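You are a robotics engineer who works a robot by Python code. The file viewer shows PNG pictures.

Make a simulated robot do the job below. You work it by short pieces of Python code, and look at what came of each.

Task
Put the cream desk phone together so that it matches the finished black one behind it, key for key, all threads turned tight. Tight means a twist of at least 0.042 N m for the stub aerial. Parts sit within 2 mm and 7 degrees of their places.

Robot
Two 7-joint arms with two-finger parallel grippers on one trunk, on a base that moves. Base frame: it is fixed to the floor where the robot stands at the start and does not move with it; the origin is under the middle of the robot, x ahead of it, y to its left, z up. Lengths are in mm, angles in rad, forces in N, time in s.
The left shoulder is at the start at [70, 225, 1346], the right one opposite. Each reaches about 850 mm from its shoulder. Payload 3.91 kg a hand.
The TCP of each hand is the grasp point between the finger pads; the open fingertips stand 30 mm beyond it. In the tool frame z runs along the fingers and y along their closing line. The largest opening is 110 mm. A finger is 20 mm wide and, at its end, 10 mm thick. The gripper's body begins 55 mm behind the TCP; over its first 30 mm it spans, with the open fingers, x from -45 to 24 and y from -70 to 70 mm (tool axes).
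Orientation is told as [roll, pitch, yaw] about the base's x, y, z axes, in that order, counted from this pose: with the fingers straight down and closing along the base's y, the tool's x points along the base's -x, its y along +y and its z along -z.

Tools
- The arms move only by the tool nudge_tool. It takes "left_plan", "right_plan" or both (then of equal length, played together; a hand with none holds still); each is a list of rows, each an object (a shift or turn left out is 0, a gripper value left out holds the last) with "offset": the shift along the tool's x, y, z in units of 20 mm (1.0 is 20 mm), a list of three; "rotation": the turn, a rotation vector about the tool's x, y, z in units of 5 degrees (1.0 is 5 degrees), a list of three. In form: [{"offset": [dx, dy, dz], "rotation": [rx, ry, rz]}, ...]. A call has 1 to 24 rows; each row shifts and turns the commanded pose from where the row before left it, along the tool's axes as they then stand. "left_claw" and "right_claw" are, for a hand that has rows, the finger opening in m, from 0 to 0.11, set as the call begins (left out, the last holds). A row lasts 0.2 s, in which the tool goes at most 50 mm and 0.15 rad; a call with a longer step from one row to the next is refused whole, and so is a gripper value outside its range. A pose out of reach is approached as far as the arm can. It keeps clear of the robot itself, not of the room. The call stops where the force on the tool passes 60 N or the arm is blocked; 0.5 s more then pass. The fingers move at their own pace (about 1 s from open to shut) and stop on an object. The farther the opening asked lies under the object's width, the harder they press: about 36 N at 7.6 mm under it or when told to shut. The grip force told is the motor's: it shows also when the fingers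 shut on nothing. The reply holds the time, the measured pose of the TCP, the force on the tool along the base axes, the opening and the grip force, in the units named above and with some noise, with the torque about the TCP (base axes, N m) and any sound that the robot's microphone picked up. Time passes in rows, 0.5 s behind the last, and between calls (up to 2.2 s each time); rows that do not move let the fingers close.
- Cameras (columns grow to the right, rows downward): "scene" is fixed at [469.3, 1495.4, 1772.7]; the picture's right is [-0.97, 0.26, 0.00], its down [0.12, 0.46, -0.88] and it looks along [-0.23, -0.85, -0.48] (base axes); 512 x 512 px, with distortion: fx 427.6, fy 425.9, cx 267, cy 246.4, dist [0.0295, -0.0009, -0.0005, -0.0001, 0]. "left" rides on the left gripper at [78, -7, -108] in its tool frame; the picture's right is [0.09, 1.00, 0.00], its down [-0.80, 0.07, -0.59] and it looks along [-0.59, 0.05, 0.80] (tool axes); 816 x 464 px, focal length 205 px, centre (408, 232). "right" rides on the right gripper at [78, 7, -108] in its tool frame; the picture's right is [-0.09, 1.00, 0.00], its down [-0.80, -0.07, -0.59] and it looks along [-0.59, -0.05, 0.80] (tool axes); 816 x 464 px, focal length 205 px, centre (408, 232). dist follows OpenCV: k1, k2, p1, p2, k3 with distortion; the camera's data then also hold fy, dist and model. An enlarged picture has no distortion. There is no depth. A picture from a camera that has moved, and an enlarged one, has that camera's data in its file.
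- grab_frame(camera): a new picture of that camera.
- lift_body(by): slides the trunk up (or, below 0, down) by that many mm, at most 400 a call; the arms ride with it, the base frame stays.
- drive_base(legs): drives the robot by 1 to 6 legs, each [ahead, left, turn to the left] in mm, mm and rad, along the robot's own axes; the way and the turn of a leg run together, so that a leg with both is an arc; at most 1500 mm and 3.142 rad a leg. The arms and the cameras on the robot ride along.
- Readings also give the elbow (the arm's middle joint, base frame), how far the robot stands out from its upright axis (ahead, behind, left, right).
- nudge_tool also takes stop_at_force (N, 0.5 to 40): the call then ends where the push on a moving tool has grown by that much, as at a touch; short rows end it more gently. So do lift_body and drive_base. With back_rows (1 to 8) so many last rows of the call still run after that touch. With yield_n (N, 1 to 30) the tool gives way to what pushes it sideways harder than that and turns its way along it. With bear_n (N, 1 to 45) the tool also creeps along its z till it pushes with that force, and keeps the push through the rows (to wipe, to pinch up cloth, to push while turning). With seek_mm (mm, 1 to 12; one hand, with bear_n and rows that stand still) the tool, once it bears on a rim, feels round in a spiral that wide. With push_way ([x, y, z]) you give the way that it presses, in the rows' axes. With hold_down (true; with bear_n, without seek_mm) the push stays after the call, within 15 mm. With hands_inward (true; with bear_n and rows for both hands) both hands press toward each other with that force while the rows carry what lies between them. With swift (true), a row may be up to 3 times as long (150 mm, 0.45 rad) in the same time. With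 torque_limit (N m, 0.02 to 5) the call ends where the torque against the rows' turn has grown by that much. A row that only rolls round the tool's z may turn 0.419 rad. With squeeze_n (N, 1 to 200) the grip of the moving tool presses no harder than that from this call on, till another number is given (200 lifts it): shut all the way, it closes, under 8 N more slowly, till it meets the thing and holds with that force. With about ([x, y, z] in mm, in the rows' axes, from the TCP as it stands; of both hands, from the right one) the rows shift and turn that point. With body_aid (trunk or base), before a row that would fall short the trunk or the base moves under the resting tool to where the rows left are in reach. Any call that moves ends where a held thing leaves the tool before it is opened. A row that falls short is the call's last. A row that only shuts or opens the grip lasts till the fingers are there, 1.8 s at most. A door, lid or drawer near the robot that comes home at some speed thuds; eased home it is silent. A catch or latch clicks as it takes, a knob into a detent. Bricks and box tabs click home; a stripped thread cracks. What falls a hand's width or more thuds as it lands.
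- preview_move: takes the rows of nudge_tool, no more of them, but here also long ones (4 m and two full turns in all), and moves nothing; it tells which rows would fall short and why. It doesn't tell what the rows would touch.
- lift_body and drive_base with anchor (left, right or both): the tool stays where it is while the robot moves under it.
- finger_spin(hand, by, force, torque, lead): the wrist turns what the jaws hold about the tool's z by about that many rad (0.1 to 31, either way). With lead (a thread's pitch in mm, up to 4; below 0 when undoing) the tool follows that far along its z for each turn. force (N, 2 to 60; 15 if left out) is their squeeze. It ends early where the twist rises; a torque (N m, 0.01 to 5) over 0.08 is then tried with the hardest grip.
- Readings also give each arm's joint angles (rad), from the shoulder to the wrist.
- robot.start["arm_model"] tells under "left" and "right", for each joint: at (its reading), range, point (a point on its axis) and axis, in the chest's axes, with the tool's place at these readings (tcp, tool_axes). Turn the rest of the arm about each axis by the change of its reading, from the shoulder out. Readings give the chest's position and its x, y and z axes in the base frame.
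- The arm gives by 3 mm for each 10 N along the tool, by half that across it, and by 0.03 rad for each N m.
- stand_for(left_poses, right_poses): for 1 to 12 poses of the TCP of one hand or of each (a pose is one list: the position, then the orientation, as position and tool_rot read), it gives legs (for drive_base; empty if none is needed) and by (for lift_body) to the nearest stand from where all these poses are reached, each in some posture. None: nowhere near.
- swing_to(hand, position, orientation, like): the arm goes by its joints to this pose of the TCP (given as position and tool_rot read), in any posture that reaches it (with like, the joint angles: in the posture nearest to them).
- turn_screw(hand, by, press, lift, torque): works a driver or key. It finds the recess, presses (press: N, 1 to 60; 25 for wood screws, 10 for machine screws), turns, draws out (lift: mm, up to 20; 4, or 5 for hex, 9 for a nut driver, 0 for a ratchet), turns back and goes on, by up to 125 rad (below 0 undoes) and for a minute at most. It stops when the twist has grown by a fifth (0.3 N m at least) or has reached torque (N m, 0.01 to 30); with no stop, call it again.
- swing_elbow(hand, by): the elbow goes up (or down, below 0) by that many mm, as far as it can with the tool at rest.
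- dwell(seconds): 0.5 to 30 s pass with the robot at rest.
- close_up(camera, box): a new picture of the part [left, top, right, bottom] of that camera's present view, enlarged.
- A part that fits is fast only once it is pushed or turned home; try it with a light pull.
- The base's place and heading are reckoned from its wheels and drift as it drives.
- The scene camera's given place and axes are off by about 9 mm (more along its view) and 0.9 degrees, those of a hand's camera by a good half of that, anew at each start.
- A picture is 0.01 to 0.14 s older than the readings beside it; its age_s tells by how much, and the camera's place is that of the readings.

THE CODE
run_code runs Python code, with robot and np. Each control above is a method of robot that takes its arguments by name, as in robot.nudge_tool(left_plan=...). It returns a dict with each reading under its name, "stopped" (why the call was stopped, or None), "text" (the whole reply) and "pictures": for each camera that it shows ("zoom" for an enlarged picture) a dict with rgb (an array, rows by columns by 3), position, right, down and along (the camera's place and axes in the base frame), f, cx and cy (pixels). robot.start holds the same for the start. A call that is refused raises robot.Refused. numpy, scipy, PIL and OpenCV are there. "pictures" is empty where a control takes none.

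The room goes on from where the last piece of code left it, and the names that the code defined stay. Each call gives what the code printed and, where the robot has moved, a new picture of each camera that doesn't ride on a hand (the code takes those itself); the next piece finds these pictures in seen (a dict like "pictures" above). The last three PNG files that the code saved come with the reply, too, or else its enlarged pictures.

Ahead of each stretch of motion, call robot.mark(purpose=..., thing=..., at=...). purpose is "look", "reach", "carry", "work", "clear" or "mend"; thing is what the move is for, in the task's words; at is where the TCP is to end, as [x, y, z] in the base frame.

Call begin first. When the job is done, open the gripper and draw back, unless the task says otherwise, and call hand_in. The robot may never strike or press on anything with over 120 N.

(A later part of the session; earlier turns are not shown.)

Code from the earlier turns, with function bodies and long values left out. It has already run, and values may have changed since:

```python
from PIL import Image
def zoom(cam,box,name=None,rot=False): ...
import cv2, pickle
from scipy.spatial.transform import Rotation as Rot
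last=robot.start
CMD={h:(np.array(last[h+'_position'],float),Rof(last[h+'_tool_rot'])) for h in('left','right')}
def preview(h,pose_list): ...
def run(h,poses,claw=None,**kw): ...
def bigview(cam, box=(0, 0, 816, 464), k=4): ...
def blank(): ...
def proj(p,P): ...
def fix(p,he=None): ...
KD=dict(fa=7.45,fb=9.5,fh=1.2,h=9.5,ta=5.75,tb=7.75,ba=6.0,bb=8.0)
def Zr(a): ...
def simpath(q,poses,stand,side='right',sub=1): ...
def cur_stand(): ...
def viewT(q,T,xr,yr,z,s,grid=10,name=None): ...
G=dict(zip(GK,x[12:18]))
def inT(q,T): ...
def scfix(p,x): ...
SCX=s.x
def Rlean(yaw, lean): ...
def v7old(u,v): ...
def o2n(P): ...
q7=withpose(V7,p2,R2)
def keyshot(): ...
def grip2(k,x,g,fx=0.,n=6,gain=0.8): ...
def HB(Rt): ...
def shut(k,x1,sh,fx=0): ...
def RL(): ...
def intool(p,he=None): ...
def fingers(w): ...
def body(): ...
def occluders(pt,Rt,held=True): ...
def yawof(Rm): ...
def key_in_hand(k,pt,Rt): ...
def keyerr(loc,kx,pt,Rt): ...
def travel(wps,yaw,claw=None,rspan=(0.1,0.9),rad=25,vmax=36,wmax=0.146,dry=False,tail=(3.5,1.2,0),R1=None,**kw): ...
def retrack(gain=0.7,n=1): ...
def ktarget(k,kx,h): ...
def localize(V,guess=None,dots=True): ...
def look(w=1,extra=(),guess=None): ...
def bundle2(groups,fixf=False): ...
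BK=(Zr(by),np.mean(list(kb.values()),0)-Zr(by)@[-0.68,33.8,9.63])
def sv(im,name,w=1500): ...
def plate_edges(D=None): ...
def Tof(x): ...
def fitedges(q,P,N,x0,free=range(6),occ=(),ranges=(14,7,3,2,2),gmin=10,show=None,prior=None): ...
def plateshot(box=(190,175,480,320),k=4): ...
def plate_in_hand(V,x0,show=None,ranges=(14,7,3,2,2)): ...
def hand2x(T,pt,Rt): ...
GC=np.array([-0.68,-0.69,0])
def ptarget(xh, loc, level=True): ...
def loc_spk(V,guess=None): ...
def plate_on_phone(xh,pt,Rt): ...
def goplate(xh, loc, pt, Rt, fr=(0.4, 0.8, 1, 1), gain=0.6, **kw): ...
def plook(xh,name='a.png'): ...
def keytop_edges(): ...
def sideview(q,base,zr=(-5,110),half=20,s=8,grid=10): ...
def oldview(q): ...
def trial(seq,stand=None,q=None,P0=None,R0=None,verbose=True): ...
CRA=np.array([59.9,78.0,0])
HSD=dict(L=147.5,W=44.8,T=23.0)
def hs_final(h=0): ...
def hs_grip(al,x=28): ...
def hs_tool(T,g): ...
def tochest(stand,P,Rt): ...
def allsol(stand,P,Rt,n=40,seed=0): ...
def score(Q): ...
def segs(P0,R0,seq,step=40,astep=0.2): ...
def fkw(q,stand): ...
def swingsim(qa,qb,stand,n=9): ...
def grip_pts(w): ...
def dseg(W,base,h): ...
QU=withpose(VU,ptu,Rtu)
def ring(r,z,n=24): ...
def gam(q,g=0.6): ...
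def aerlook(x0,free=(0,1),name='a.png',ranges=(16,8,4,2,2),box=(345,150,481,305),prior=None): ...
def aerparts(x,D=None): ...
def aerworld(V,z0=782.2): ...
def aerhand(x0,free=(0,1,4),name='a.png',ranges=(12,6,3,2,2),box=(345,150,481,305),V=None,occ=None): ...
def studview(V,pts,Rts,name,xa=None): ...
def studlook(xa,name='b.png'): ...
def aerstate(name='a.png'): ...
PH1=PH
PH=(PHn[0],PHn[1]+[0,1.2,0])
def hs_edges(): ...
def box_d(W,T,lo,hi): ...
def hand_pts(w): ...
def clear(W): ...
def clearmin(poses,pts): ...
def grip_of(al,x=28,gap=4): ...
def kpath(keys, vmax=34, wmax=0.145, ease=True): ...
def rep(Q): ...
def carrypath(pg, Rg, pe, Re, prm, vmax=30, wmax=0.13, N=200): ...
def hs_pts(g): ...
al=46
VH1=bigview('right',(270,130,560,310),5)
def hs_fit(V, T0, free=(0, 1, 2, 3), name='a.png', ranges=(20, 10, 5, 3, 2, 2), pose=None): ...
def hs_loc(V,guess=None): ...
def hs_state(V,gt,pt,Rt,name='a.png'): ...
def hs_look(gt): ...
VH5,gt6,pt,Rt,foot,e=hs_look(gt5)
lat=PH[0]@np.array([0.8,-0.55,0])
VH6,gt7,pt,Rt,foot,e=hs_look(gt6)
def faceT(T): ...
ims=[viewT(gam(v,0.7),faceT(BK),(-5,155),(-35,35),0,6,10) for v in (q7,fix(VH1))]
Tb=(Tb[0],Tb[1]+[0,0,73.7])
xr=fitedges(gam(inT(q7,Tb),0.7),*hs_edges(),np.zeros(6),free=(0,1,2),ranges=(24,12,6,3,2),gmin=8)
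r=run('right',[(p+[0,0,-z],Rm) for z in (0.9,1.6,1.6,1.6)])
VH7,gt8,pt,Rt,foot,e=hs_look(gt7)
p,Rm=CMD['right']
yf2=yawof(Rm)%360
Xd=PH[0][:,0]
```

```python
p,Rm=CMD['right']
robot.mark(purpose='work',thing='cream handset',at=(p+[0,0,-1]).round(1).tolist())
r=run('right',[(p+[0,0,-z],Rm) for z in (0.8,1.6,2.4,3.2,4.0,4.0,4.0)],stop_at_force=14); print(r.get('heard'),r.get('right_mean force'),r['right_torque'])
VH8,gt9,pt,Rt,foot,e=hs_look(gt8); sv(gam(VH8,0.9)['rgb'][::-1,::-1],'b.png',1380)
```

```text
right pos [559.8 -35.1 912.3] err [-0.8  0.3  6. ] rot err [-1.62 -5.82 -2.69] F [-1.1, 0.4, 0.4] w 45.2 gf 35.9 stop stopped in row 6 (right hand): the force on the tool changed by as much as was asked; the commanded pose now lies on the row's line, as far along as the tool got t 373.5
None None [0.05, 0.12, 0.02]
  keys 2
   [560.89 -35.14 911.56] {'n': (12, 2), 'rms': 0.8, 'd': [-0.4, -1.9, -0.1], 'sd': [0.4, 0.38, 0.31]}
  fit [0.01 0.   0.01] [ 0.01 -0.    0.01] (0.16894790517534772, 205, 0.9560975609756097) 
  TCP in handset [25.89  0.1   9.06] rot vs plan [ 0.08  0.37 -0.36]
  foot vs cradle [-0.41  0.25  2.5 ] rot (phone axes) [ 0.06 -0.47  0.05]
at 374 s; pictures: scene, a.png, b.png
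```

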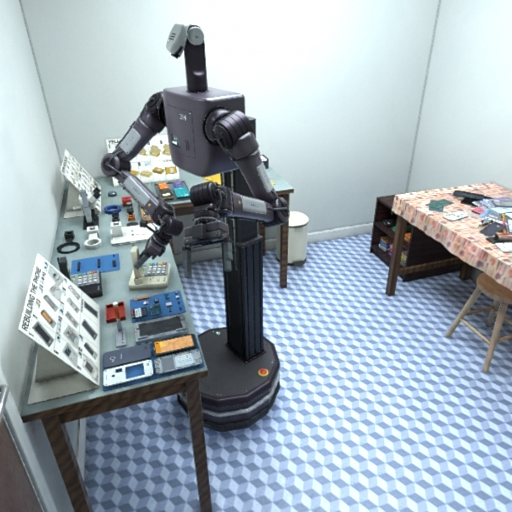

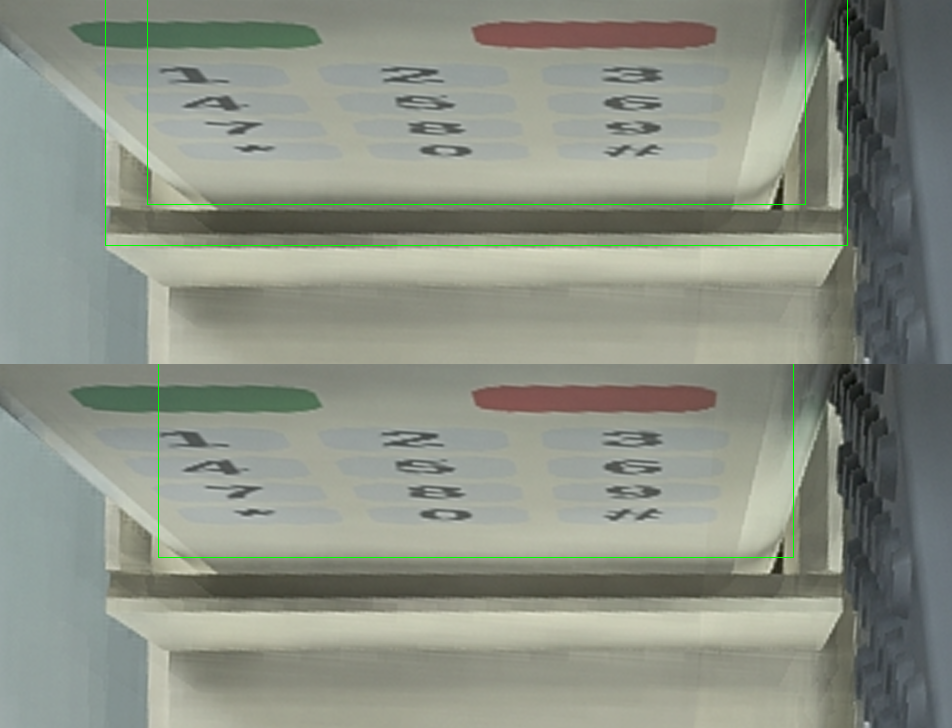

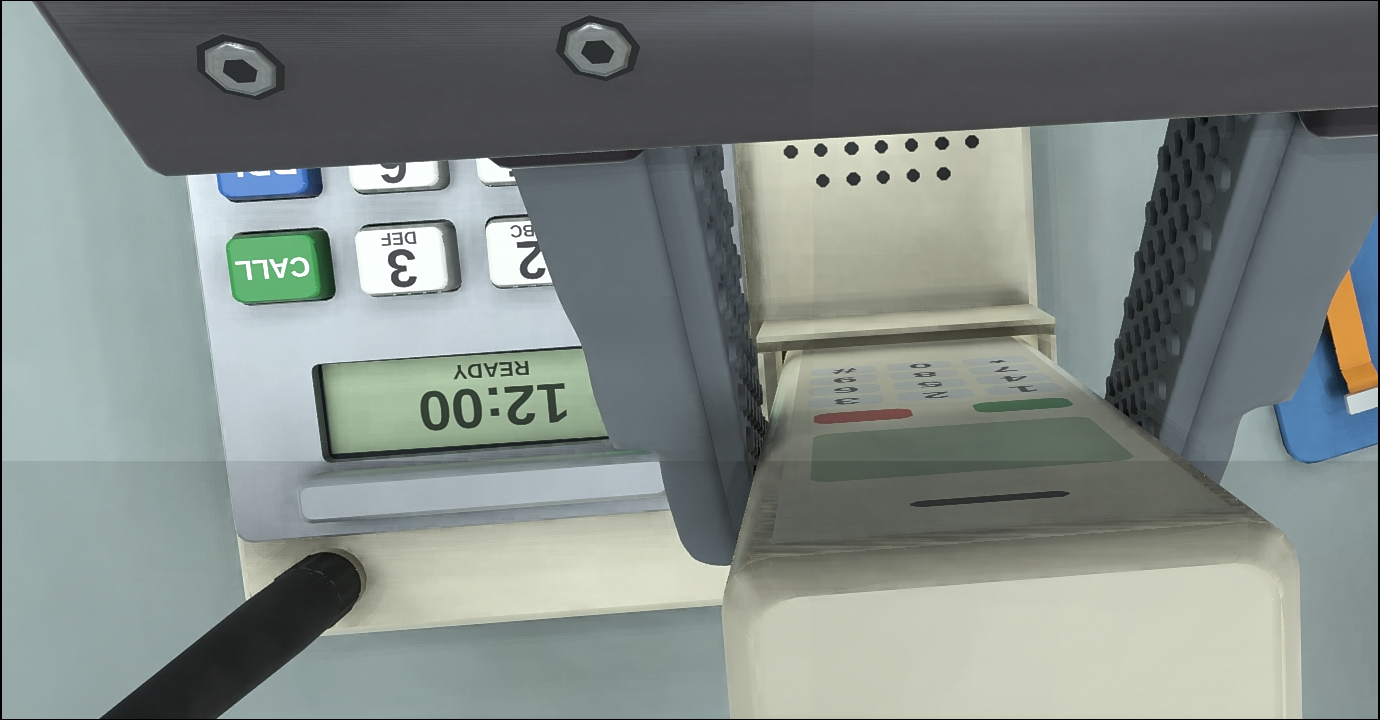

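```python
def keytop_edges():
    P=[];N=[];a,b,r=KD['ta'],KD['tb'],2.6
    for r_ in range(4):
        for c_ in range(4):
            cx,cy=(1.5-r_)*19,(1.5-c_)*23
            for t in np.linspace(-1,1,3):
                for s in(-1,1): P.append([cx+t*(a-r),cy+s*b,0]);N.append([0,s,0])
            for t in np.linspace(-1,1,4):
                for s in(-1,1): P.append([cx+s*a,cy+t*(b-r),0]);N.append([s,0,0])
    return np.array(P,float),np.array(N,float)
x0=np.r_[BK[1]+[0,0,9.63],np.radians(6.48),0,0]
xb=fitedges(q7,*keytop_edges(),x0,free=(0,1,2,3),ranges=(12,6,3,2,2),gmin=8); print('black key tops',xb[0][:3],np.degrees(xb[0][3:]),xb[1:])
xb6=fitedges(q7,*keytop_edges(),xb[0],ranges=(3,2,2),gmin=8); print('   6 dof',xb6[0][:3],np.degrees(xb6[0][3:]),xb6[1:])
Tk=Tof(xb[0]); BK2=(Tk[0],Tk[1]-Tk[0]@(GC+[0,0,9.63]))
Tb=faceT(BK2); Tb=(Tb[0],Tb[1]+[0,0,73.7]); qb=gam(inT(q7,Tb),0.7)
xr=fitedges(qb,*hs_edges(),np.zeros(6),free=(0,1,2),ranges=(24,12,6,3,2),gmin=8); print(xr)
xr=fitedges(qb,*hs_edges(),xr[0],ranges=(4,3,2,2),gmin=8,show='a.png'); print(xr[0][:3],np.degrees(xr[0][3:]),xr[1:])
viewT(gam(q7,0.5),BK2,(-30,60),(30,110),0,10,10,'b.png')
print(G)
```

```text
black key tops [ 785.42 -100.66  818.93] [6.14 0.   0.  ] (0.3784584465532243, 120, 0.9916666666666667)
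   6 dof [ 785.49 -100.65  818.75] [ 6.15  0.09 -0.11] (0.3657622599050899, 120, 0.95)
(array([ 1.68, -0.42,  1.9 ,  0.  ,  0.  ,  0.  ]), 0.6280659316289757, 201, 0.8407960199004975)
[ 1.82 -0.46  2.04] [-0.13  0.13 -0.2 ] (0.36551695547978924, 201, 0.8407960199004975)
{'px': np.float64(18.468403728233472), 'py': np.float64(22.40975324252982), 'sx': np.float64(0.45157405394489314), 'sy': np.float64(76.880189406486), 'sz': np.float64(0.003489209456581888), 'sp': np.float64(5.842515143140404)}
at 374 s; pictures: a.png, b.png
```

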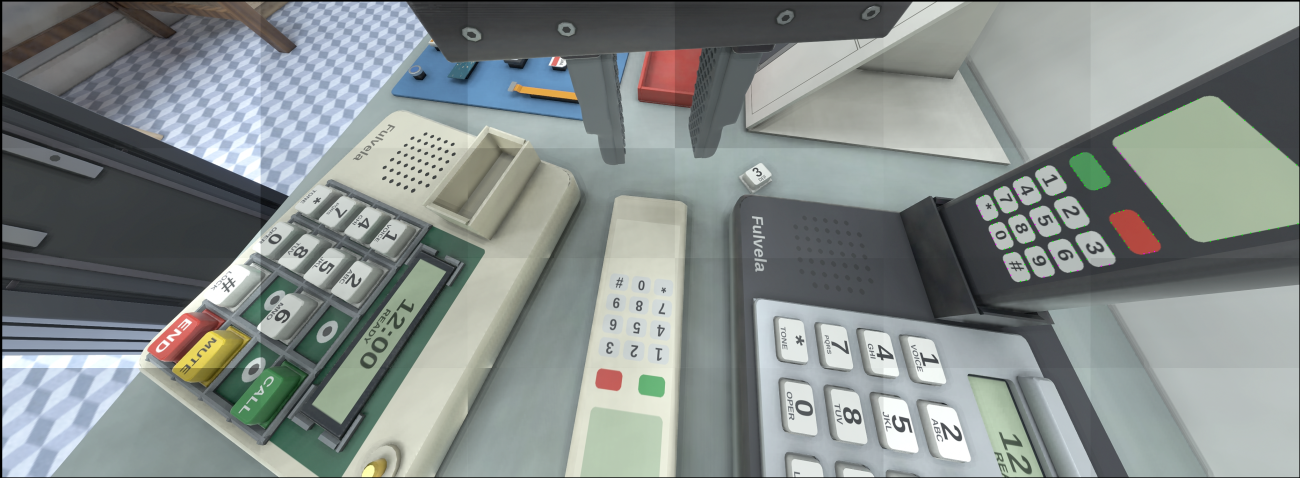

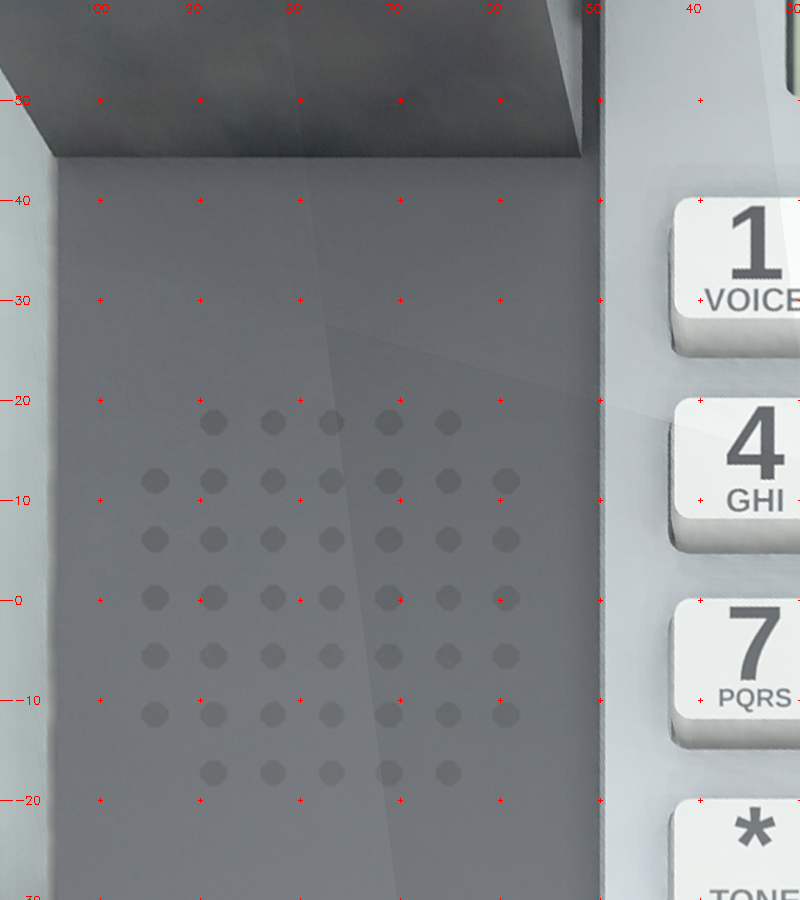

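```python
gl=robot.grab_frame(camera='left')['pictures']['left']
Pc=PH[0]@(CRA+[0,0,75])+PH[1]; Pb=BK2[0]@(CRA+[0,0,75])+BK2[1]
print(gl['position'],gl['along'],proj(gl,[Pc,Pb]),(np.array([Pc,Pb])-gl['position'])@gl['along'])
Image.fromarray(gl['rgb']).save('a.png')
gs=robot.grab_frame(camera='scene')['pictures']['scene']; u,v=proj(gs,(Pc+Pb)/2); print(u,v)
z=zoom('scene',[int(u-55),int(v-60),int(u+55),int(v+50)]); Image.fromarray(cv2.resize(z['rgb'],None,fx=2,fy=2,interpolation=cv2.INTER_CUBIC)).save('b.png')
```

```text
[ 308.5  422.2 1226.3] [ 0.39  0.9  -0.2 ] [[ 860.69  445.93]
 [1664.    509.01]] [-240.73 -120.63]
106.48259223530314 272.6055474879609
at 374 s; pictures: a.png, b.png
```

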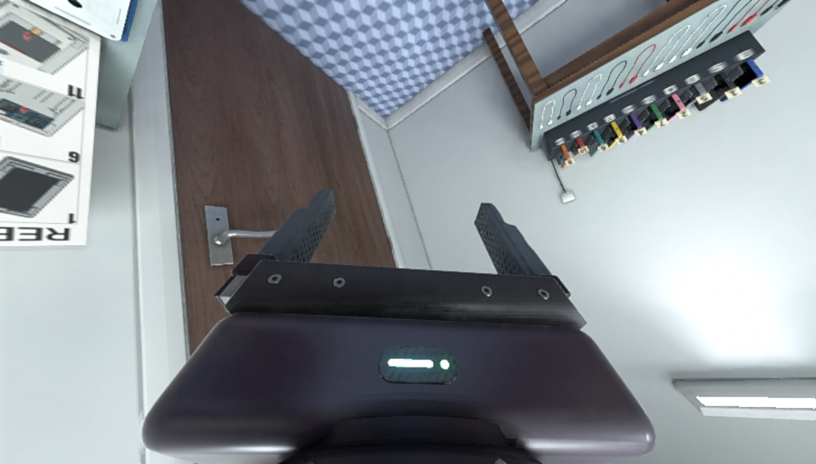

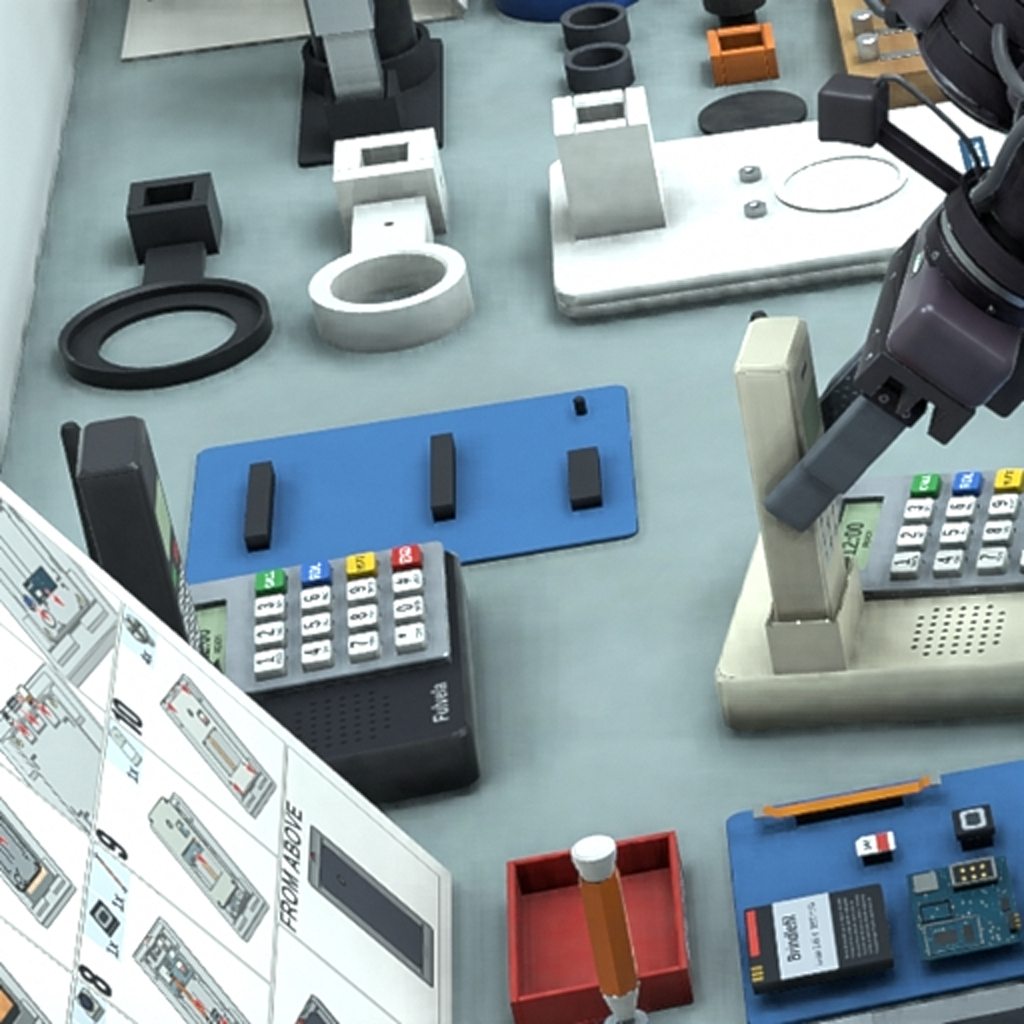

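```python
def avgzoom(box,n=4):
    zs=[zoom('scene',box) for i in range(n)]; z=dict(zs[0]); im=np.mean([np.asarray(a['rgb'],np.float32) for a in zs],0)
    k=3; z['rgb']=np.clip(cv2.resize(im,None,fx=k,fy=k,interpolation=cv2.INTER_CUBIC),0,255).astype(np.uint8)
    for kk in('f','cx','cy'): z[kk]=z[kk]*k
    if 'fy' in z: z['fy']=z['fy']*k
    for kk in('position','right','down','along'): z[kk]=np.array(z[kk],float)
    return z
ZC=avgzoom([105,225,191,311]); ZB=avgzoom([45,235,131,321])
def scnow(z): return oldview(scfix(z,SCX))
zc,zb=scnow(ZC),scnow(ZB)
ims=[]
for z,T in ((zc,PH),(zb,BK2)):
    ims.append(viewT(z,T,(-50,105),(-55,110),9.63,4,10))
Image.fromarray(np.hstack(ims)).save('a.png')
```

```text
at 374 s; pictures: a.png
```

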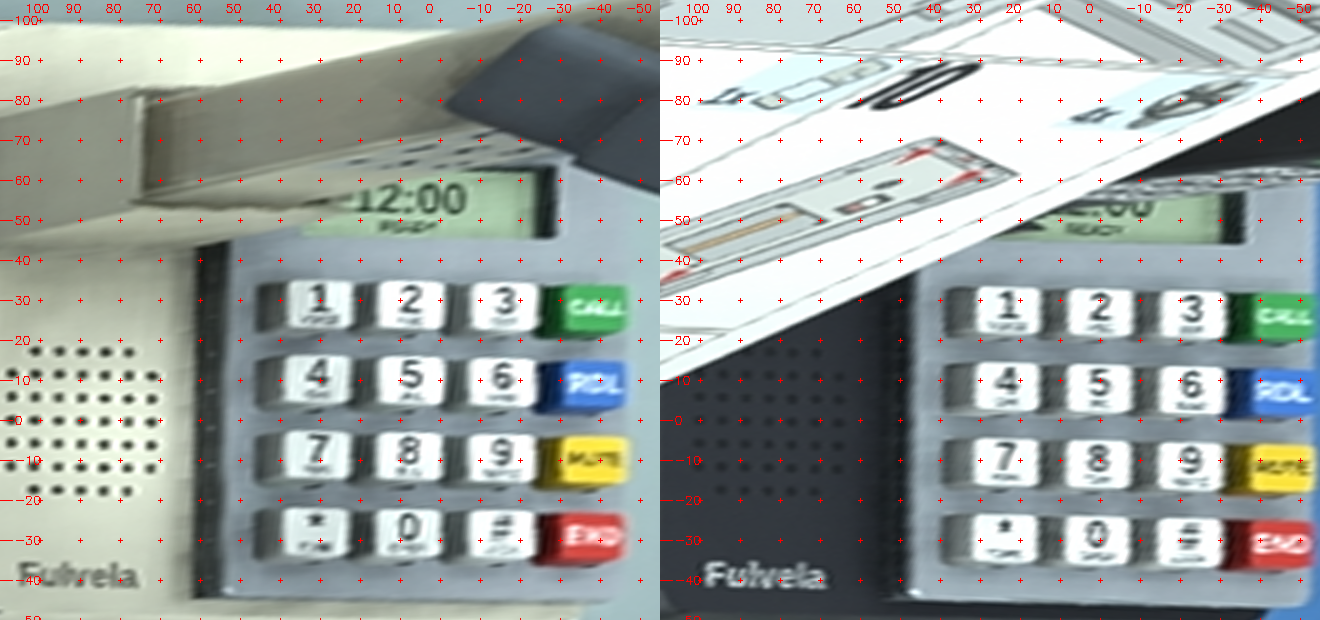

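```python
def keyreg(z,T,d0):
    s=4; xr=(-40,40); yr=(-46,46)
    tpl=cv2.GaussianBlur(cv2.cvtColor(viewT(QU,PH1,xr,yr,9.63,s,0),cv2.COLOR_RGB2GRAY).astype(np.float32),(0,0),2.2)
    m=np.zeros(tpl.shape,bool)
    for r_ in range(4):
        for c_ in range(3):
            X,Y=GC[0]+(1.5-r_)*19,GC[1]+(1.5-c_)*23; u,v=int((yr[1]-Y)*s),int((xr[1]-X)*s); m[v-20:v+20,u-24:u+24]=True
    def mk(d): return (T[0]@Zr(d[2]/100),T[1]+T[0]@np.array([d[0],d[1],0]))
    def f(d):
        im=cv2.cvtColor(viewT(z,mk(d),xr,yr,9.63,s,0),cv2.COLOR_RGB2GRAY).astype(np.float32); a=im[m]-im[m].mean(); b=tpl[m]-tpl[m].mean(); return -(a@b)/np.linalg.norm(a)/np.linalg.norm(b)
    from scipy.optimize import minimize
    o=minimize(f,d0,method='Nelder-Mead',options=dict(initial_simplex=np.array(d0)+np.vstack([np.zeros(3),np.eye(3)*0.8]),xatol=0.02,fatol=1e-5)); print(o.x,o.fun); return mk(o.x)
Tc=keyreg(zc,PH,[0.5,-3.5,0]); Tb2=keyreg(zb,BK2,[-1.2,-9,0])
def sideT(T,Y): return (T[0]@np.array([[0,-1,0],[0,0,1],[1,0,0.]]).T.T,T[1])
ims=[]
for z,T in ((zc,Tc),(zb,Tb2)):
    # plane of the handset's far side (Y=55.3): picture up = height, left = phone X
    Rs=T[0]@np.stack([[0,0,1],[1,0,0],[0,1,0.]],1)
    ims.append(viewT(gam(z,0.7),(Rs,T[0]@np.array([0,55.3,0])+T[1]),(115,160),(42,82),0,14,5))
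Image.fromarray(np.hstack(ims)).save('a.png')
ims=[viewT(gam(z,0.7),T,(-25,25),(50,104),0,11,5) for z,T in ((zc,Tc),(zb,Tb2))]
Image.fromarray(np.hstack(ims)).save('b.png')
```

```text
[ 0.96 -3.25 -1.86] -0.7996238470077515
[ -0.99 -10.39  -2.06] -0.8528204560279846
at 374 s; pictures: a.png, b.png
```

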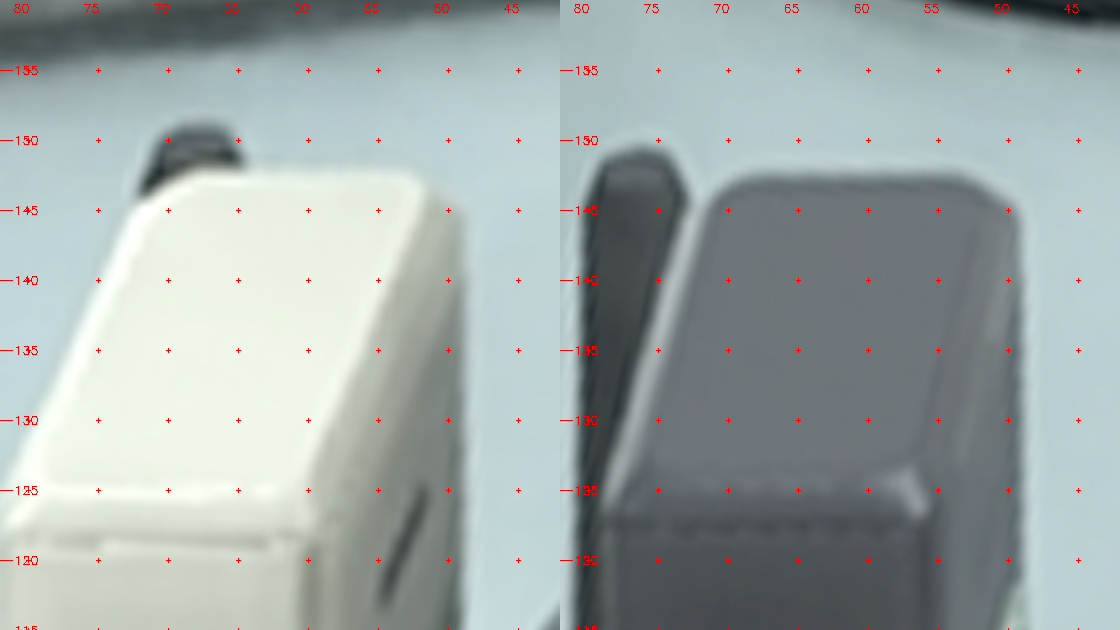

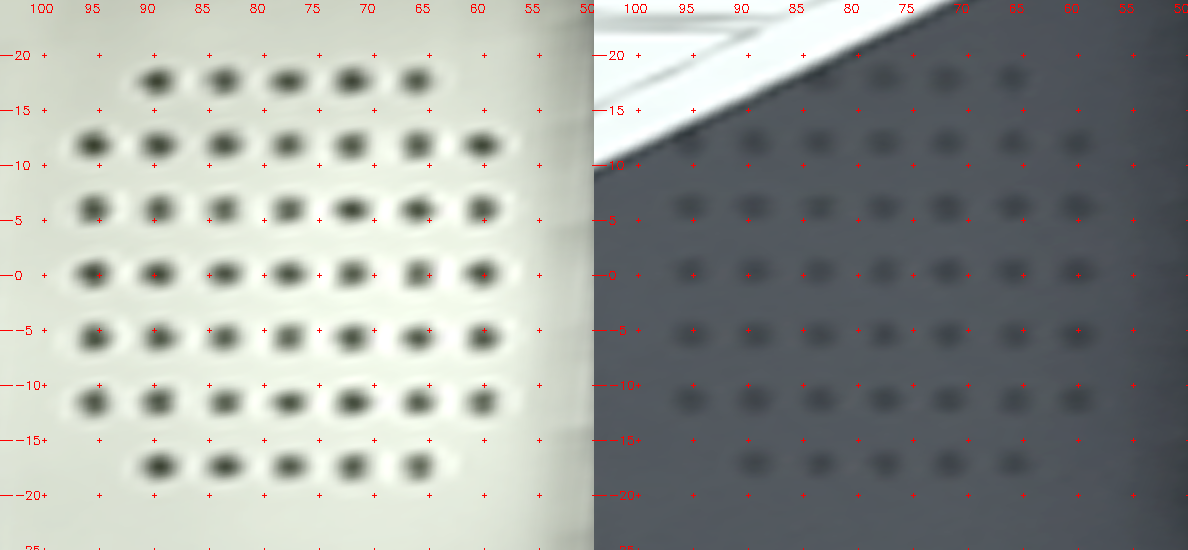

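```python
p,Rm=CMD['right']; yf2=yawof(Rm)%360; Xd=PH[0][:,0]
end=p-Xd*100+[0,0,70]
plr=kpath([[*p,yf2,al-90],[*(p-Xd*35+[0,0,14]),yf2,al-90+6],[*end,yf2,-15]],vmax=26)
Q=simpath(np.array(last['right_joint angles']),plr,cur_stand()); print(len(plr),rep(Q)); t=preview('right',plr)['text']; print(t[:100]); assert 'every row' in t and score(Q)>0.1
robot.mark(purpose='clear',thing='cream handset',at=end.round(1).tolist())
r=run('right',[(p,Rm)]*4+plr,68); print(r.get('heard'))
VF=bigview('right',(200,60,620,310),4); sv(gam(VF,0.9)['rgb'][::-1,::-1],'a.png',1500)
z=zoom('scene',[55,205,195,345]); Image.fromarray(cv2.resize(z['rgb'],None,fx=2,fy=2,interpolation=cv2.INTER_CUBIC)).save('b.png')
ZC=avgzoom([105,225,191,311]); ZB=avgzoom([45,235,131,321]); zc,zb=scnow(ZC),scnow(ZB)
Tc=keyreg(zc,PH,[0.96,-3.25,-1.8]); Tb2=keyreg(zb,BK2,[-1.0,-10.4,-2.0]); rows_=[]
for Y,xr_,yr_ in ((55.3,(125,155),(42,82)),(-35.5,(80,110),(70,110))):
    rows_.append(np.hstack([viewT(gam(z_,0.7),(T[0]@np.stack([[0,0,1],[1,0,0],[0,1,0.]],1),T[0]@np.array([0,Y,0])+T[1]),xr_,yr_,0,13,5) for z_,T in ((zc,Tc),(zb,Tb2))]))
Image.fromarray(np.vstack(rows_)).save('c.png')
```

```text
7 score 0.29 mg 0.29 j6 end [ 0.27  0.55 -1.55  2.1   0.45 -1.7  -1.46]
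every row is in reach
right pos [462.7 -19.3 980. ] err [ 1.73  0.58 -2.3 ] rot err [-1.49  3.06 -2.39] F [0.7, -0.9, -1.2] w 68.6 gf 0.1 stop None t 376.5
None
[ 0.97 -3.26 -1.82] -0.8651114106178284
[ -1.   -10.39  -2.06] -0.8528625965118408
at 376 s; pictures: scene, a.png, b.png, c.png
```

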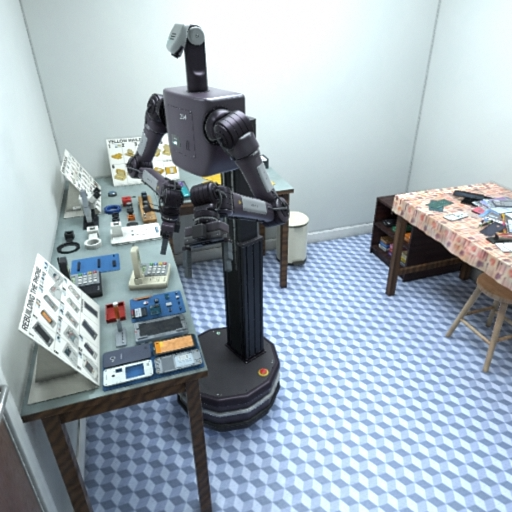

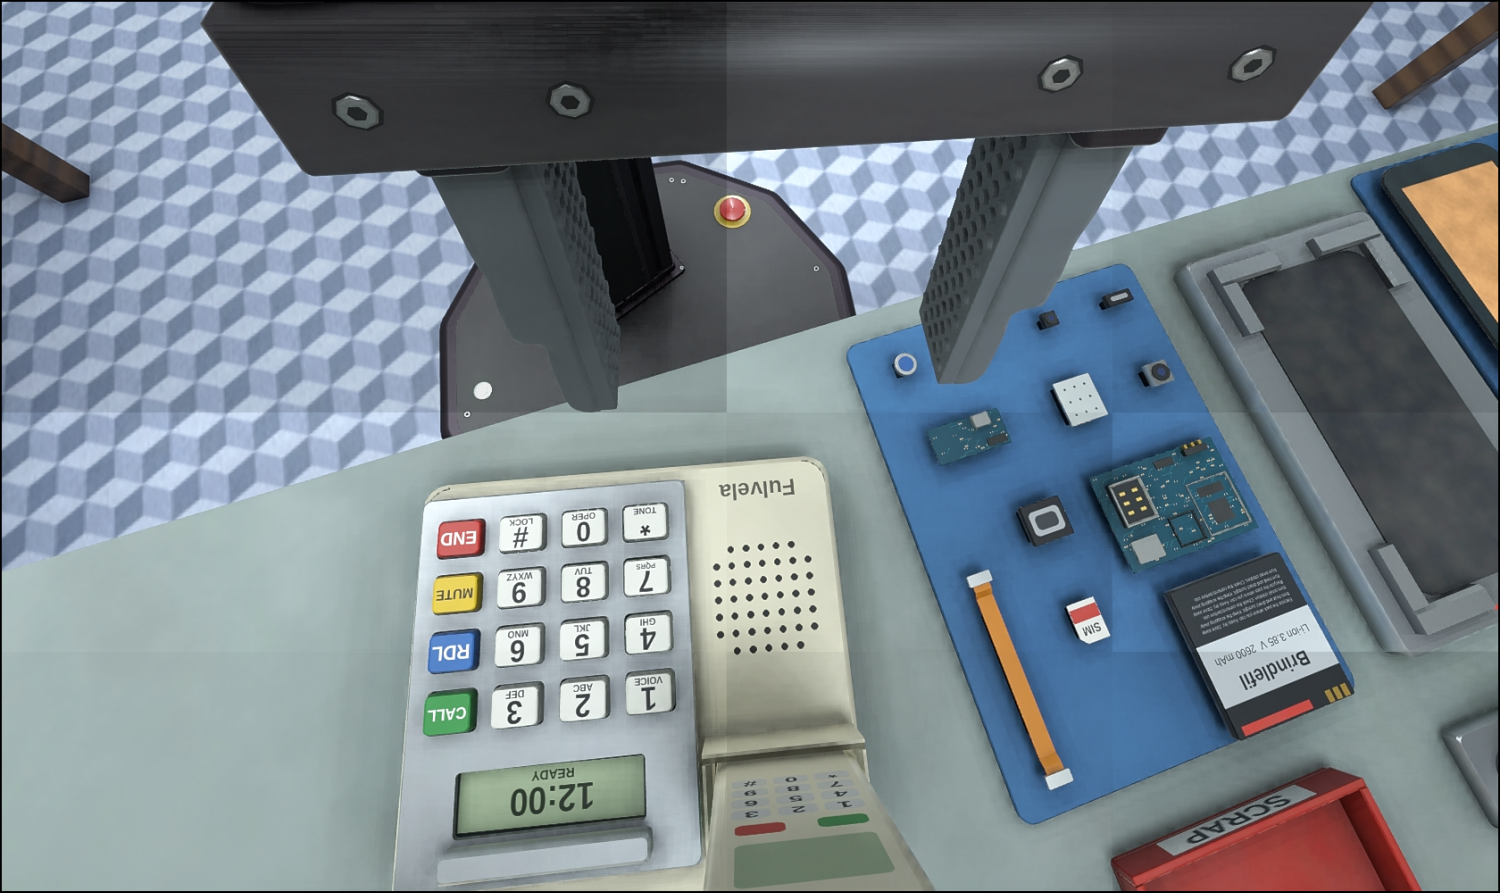

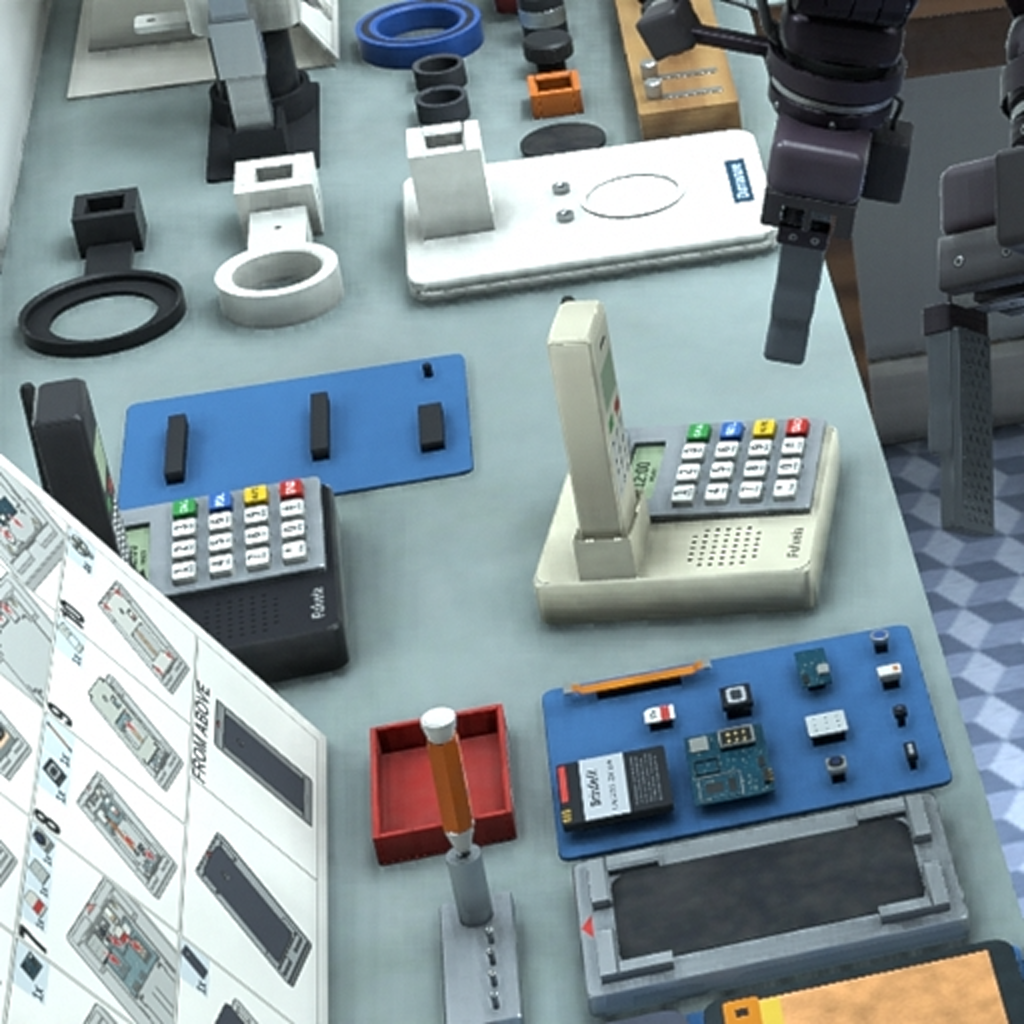

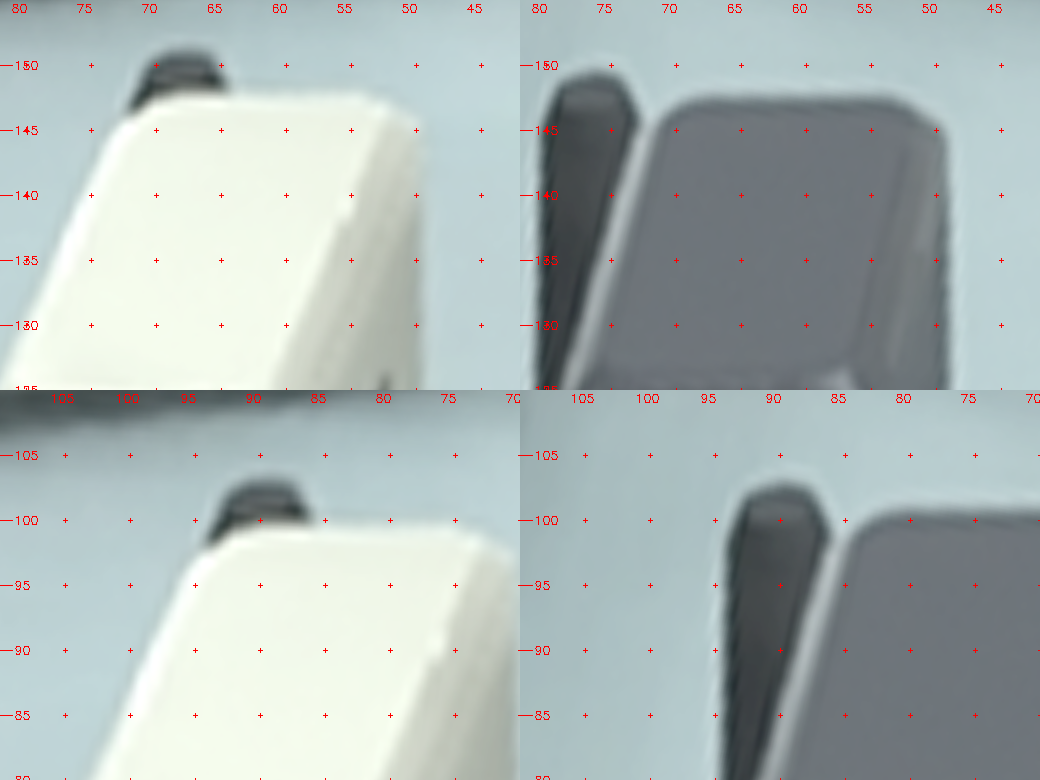

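Request:
hand_in()

```text
Handed in.
```

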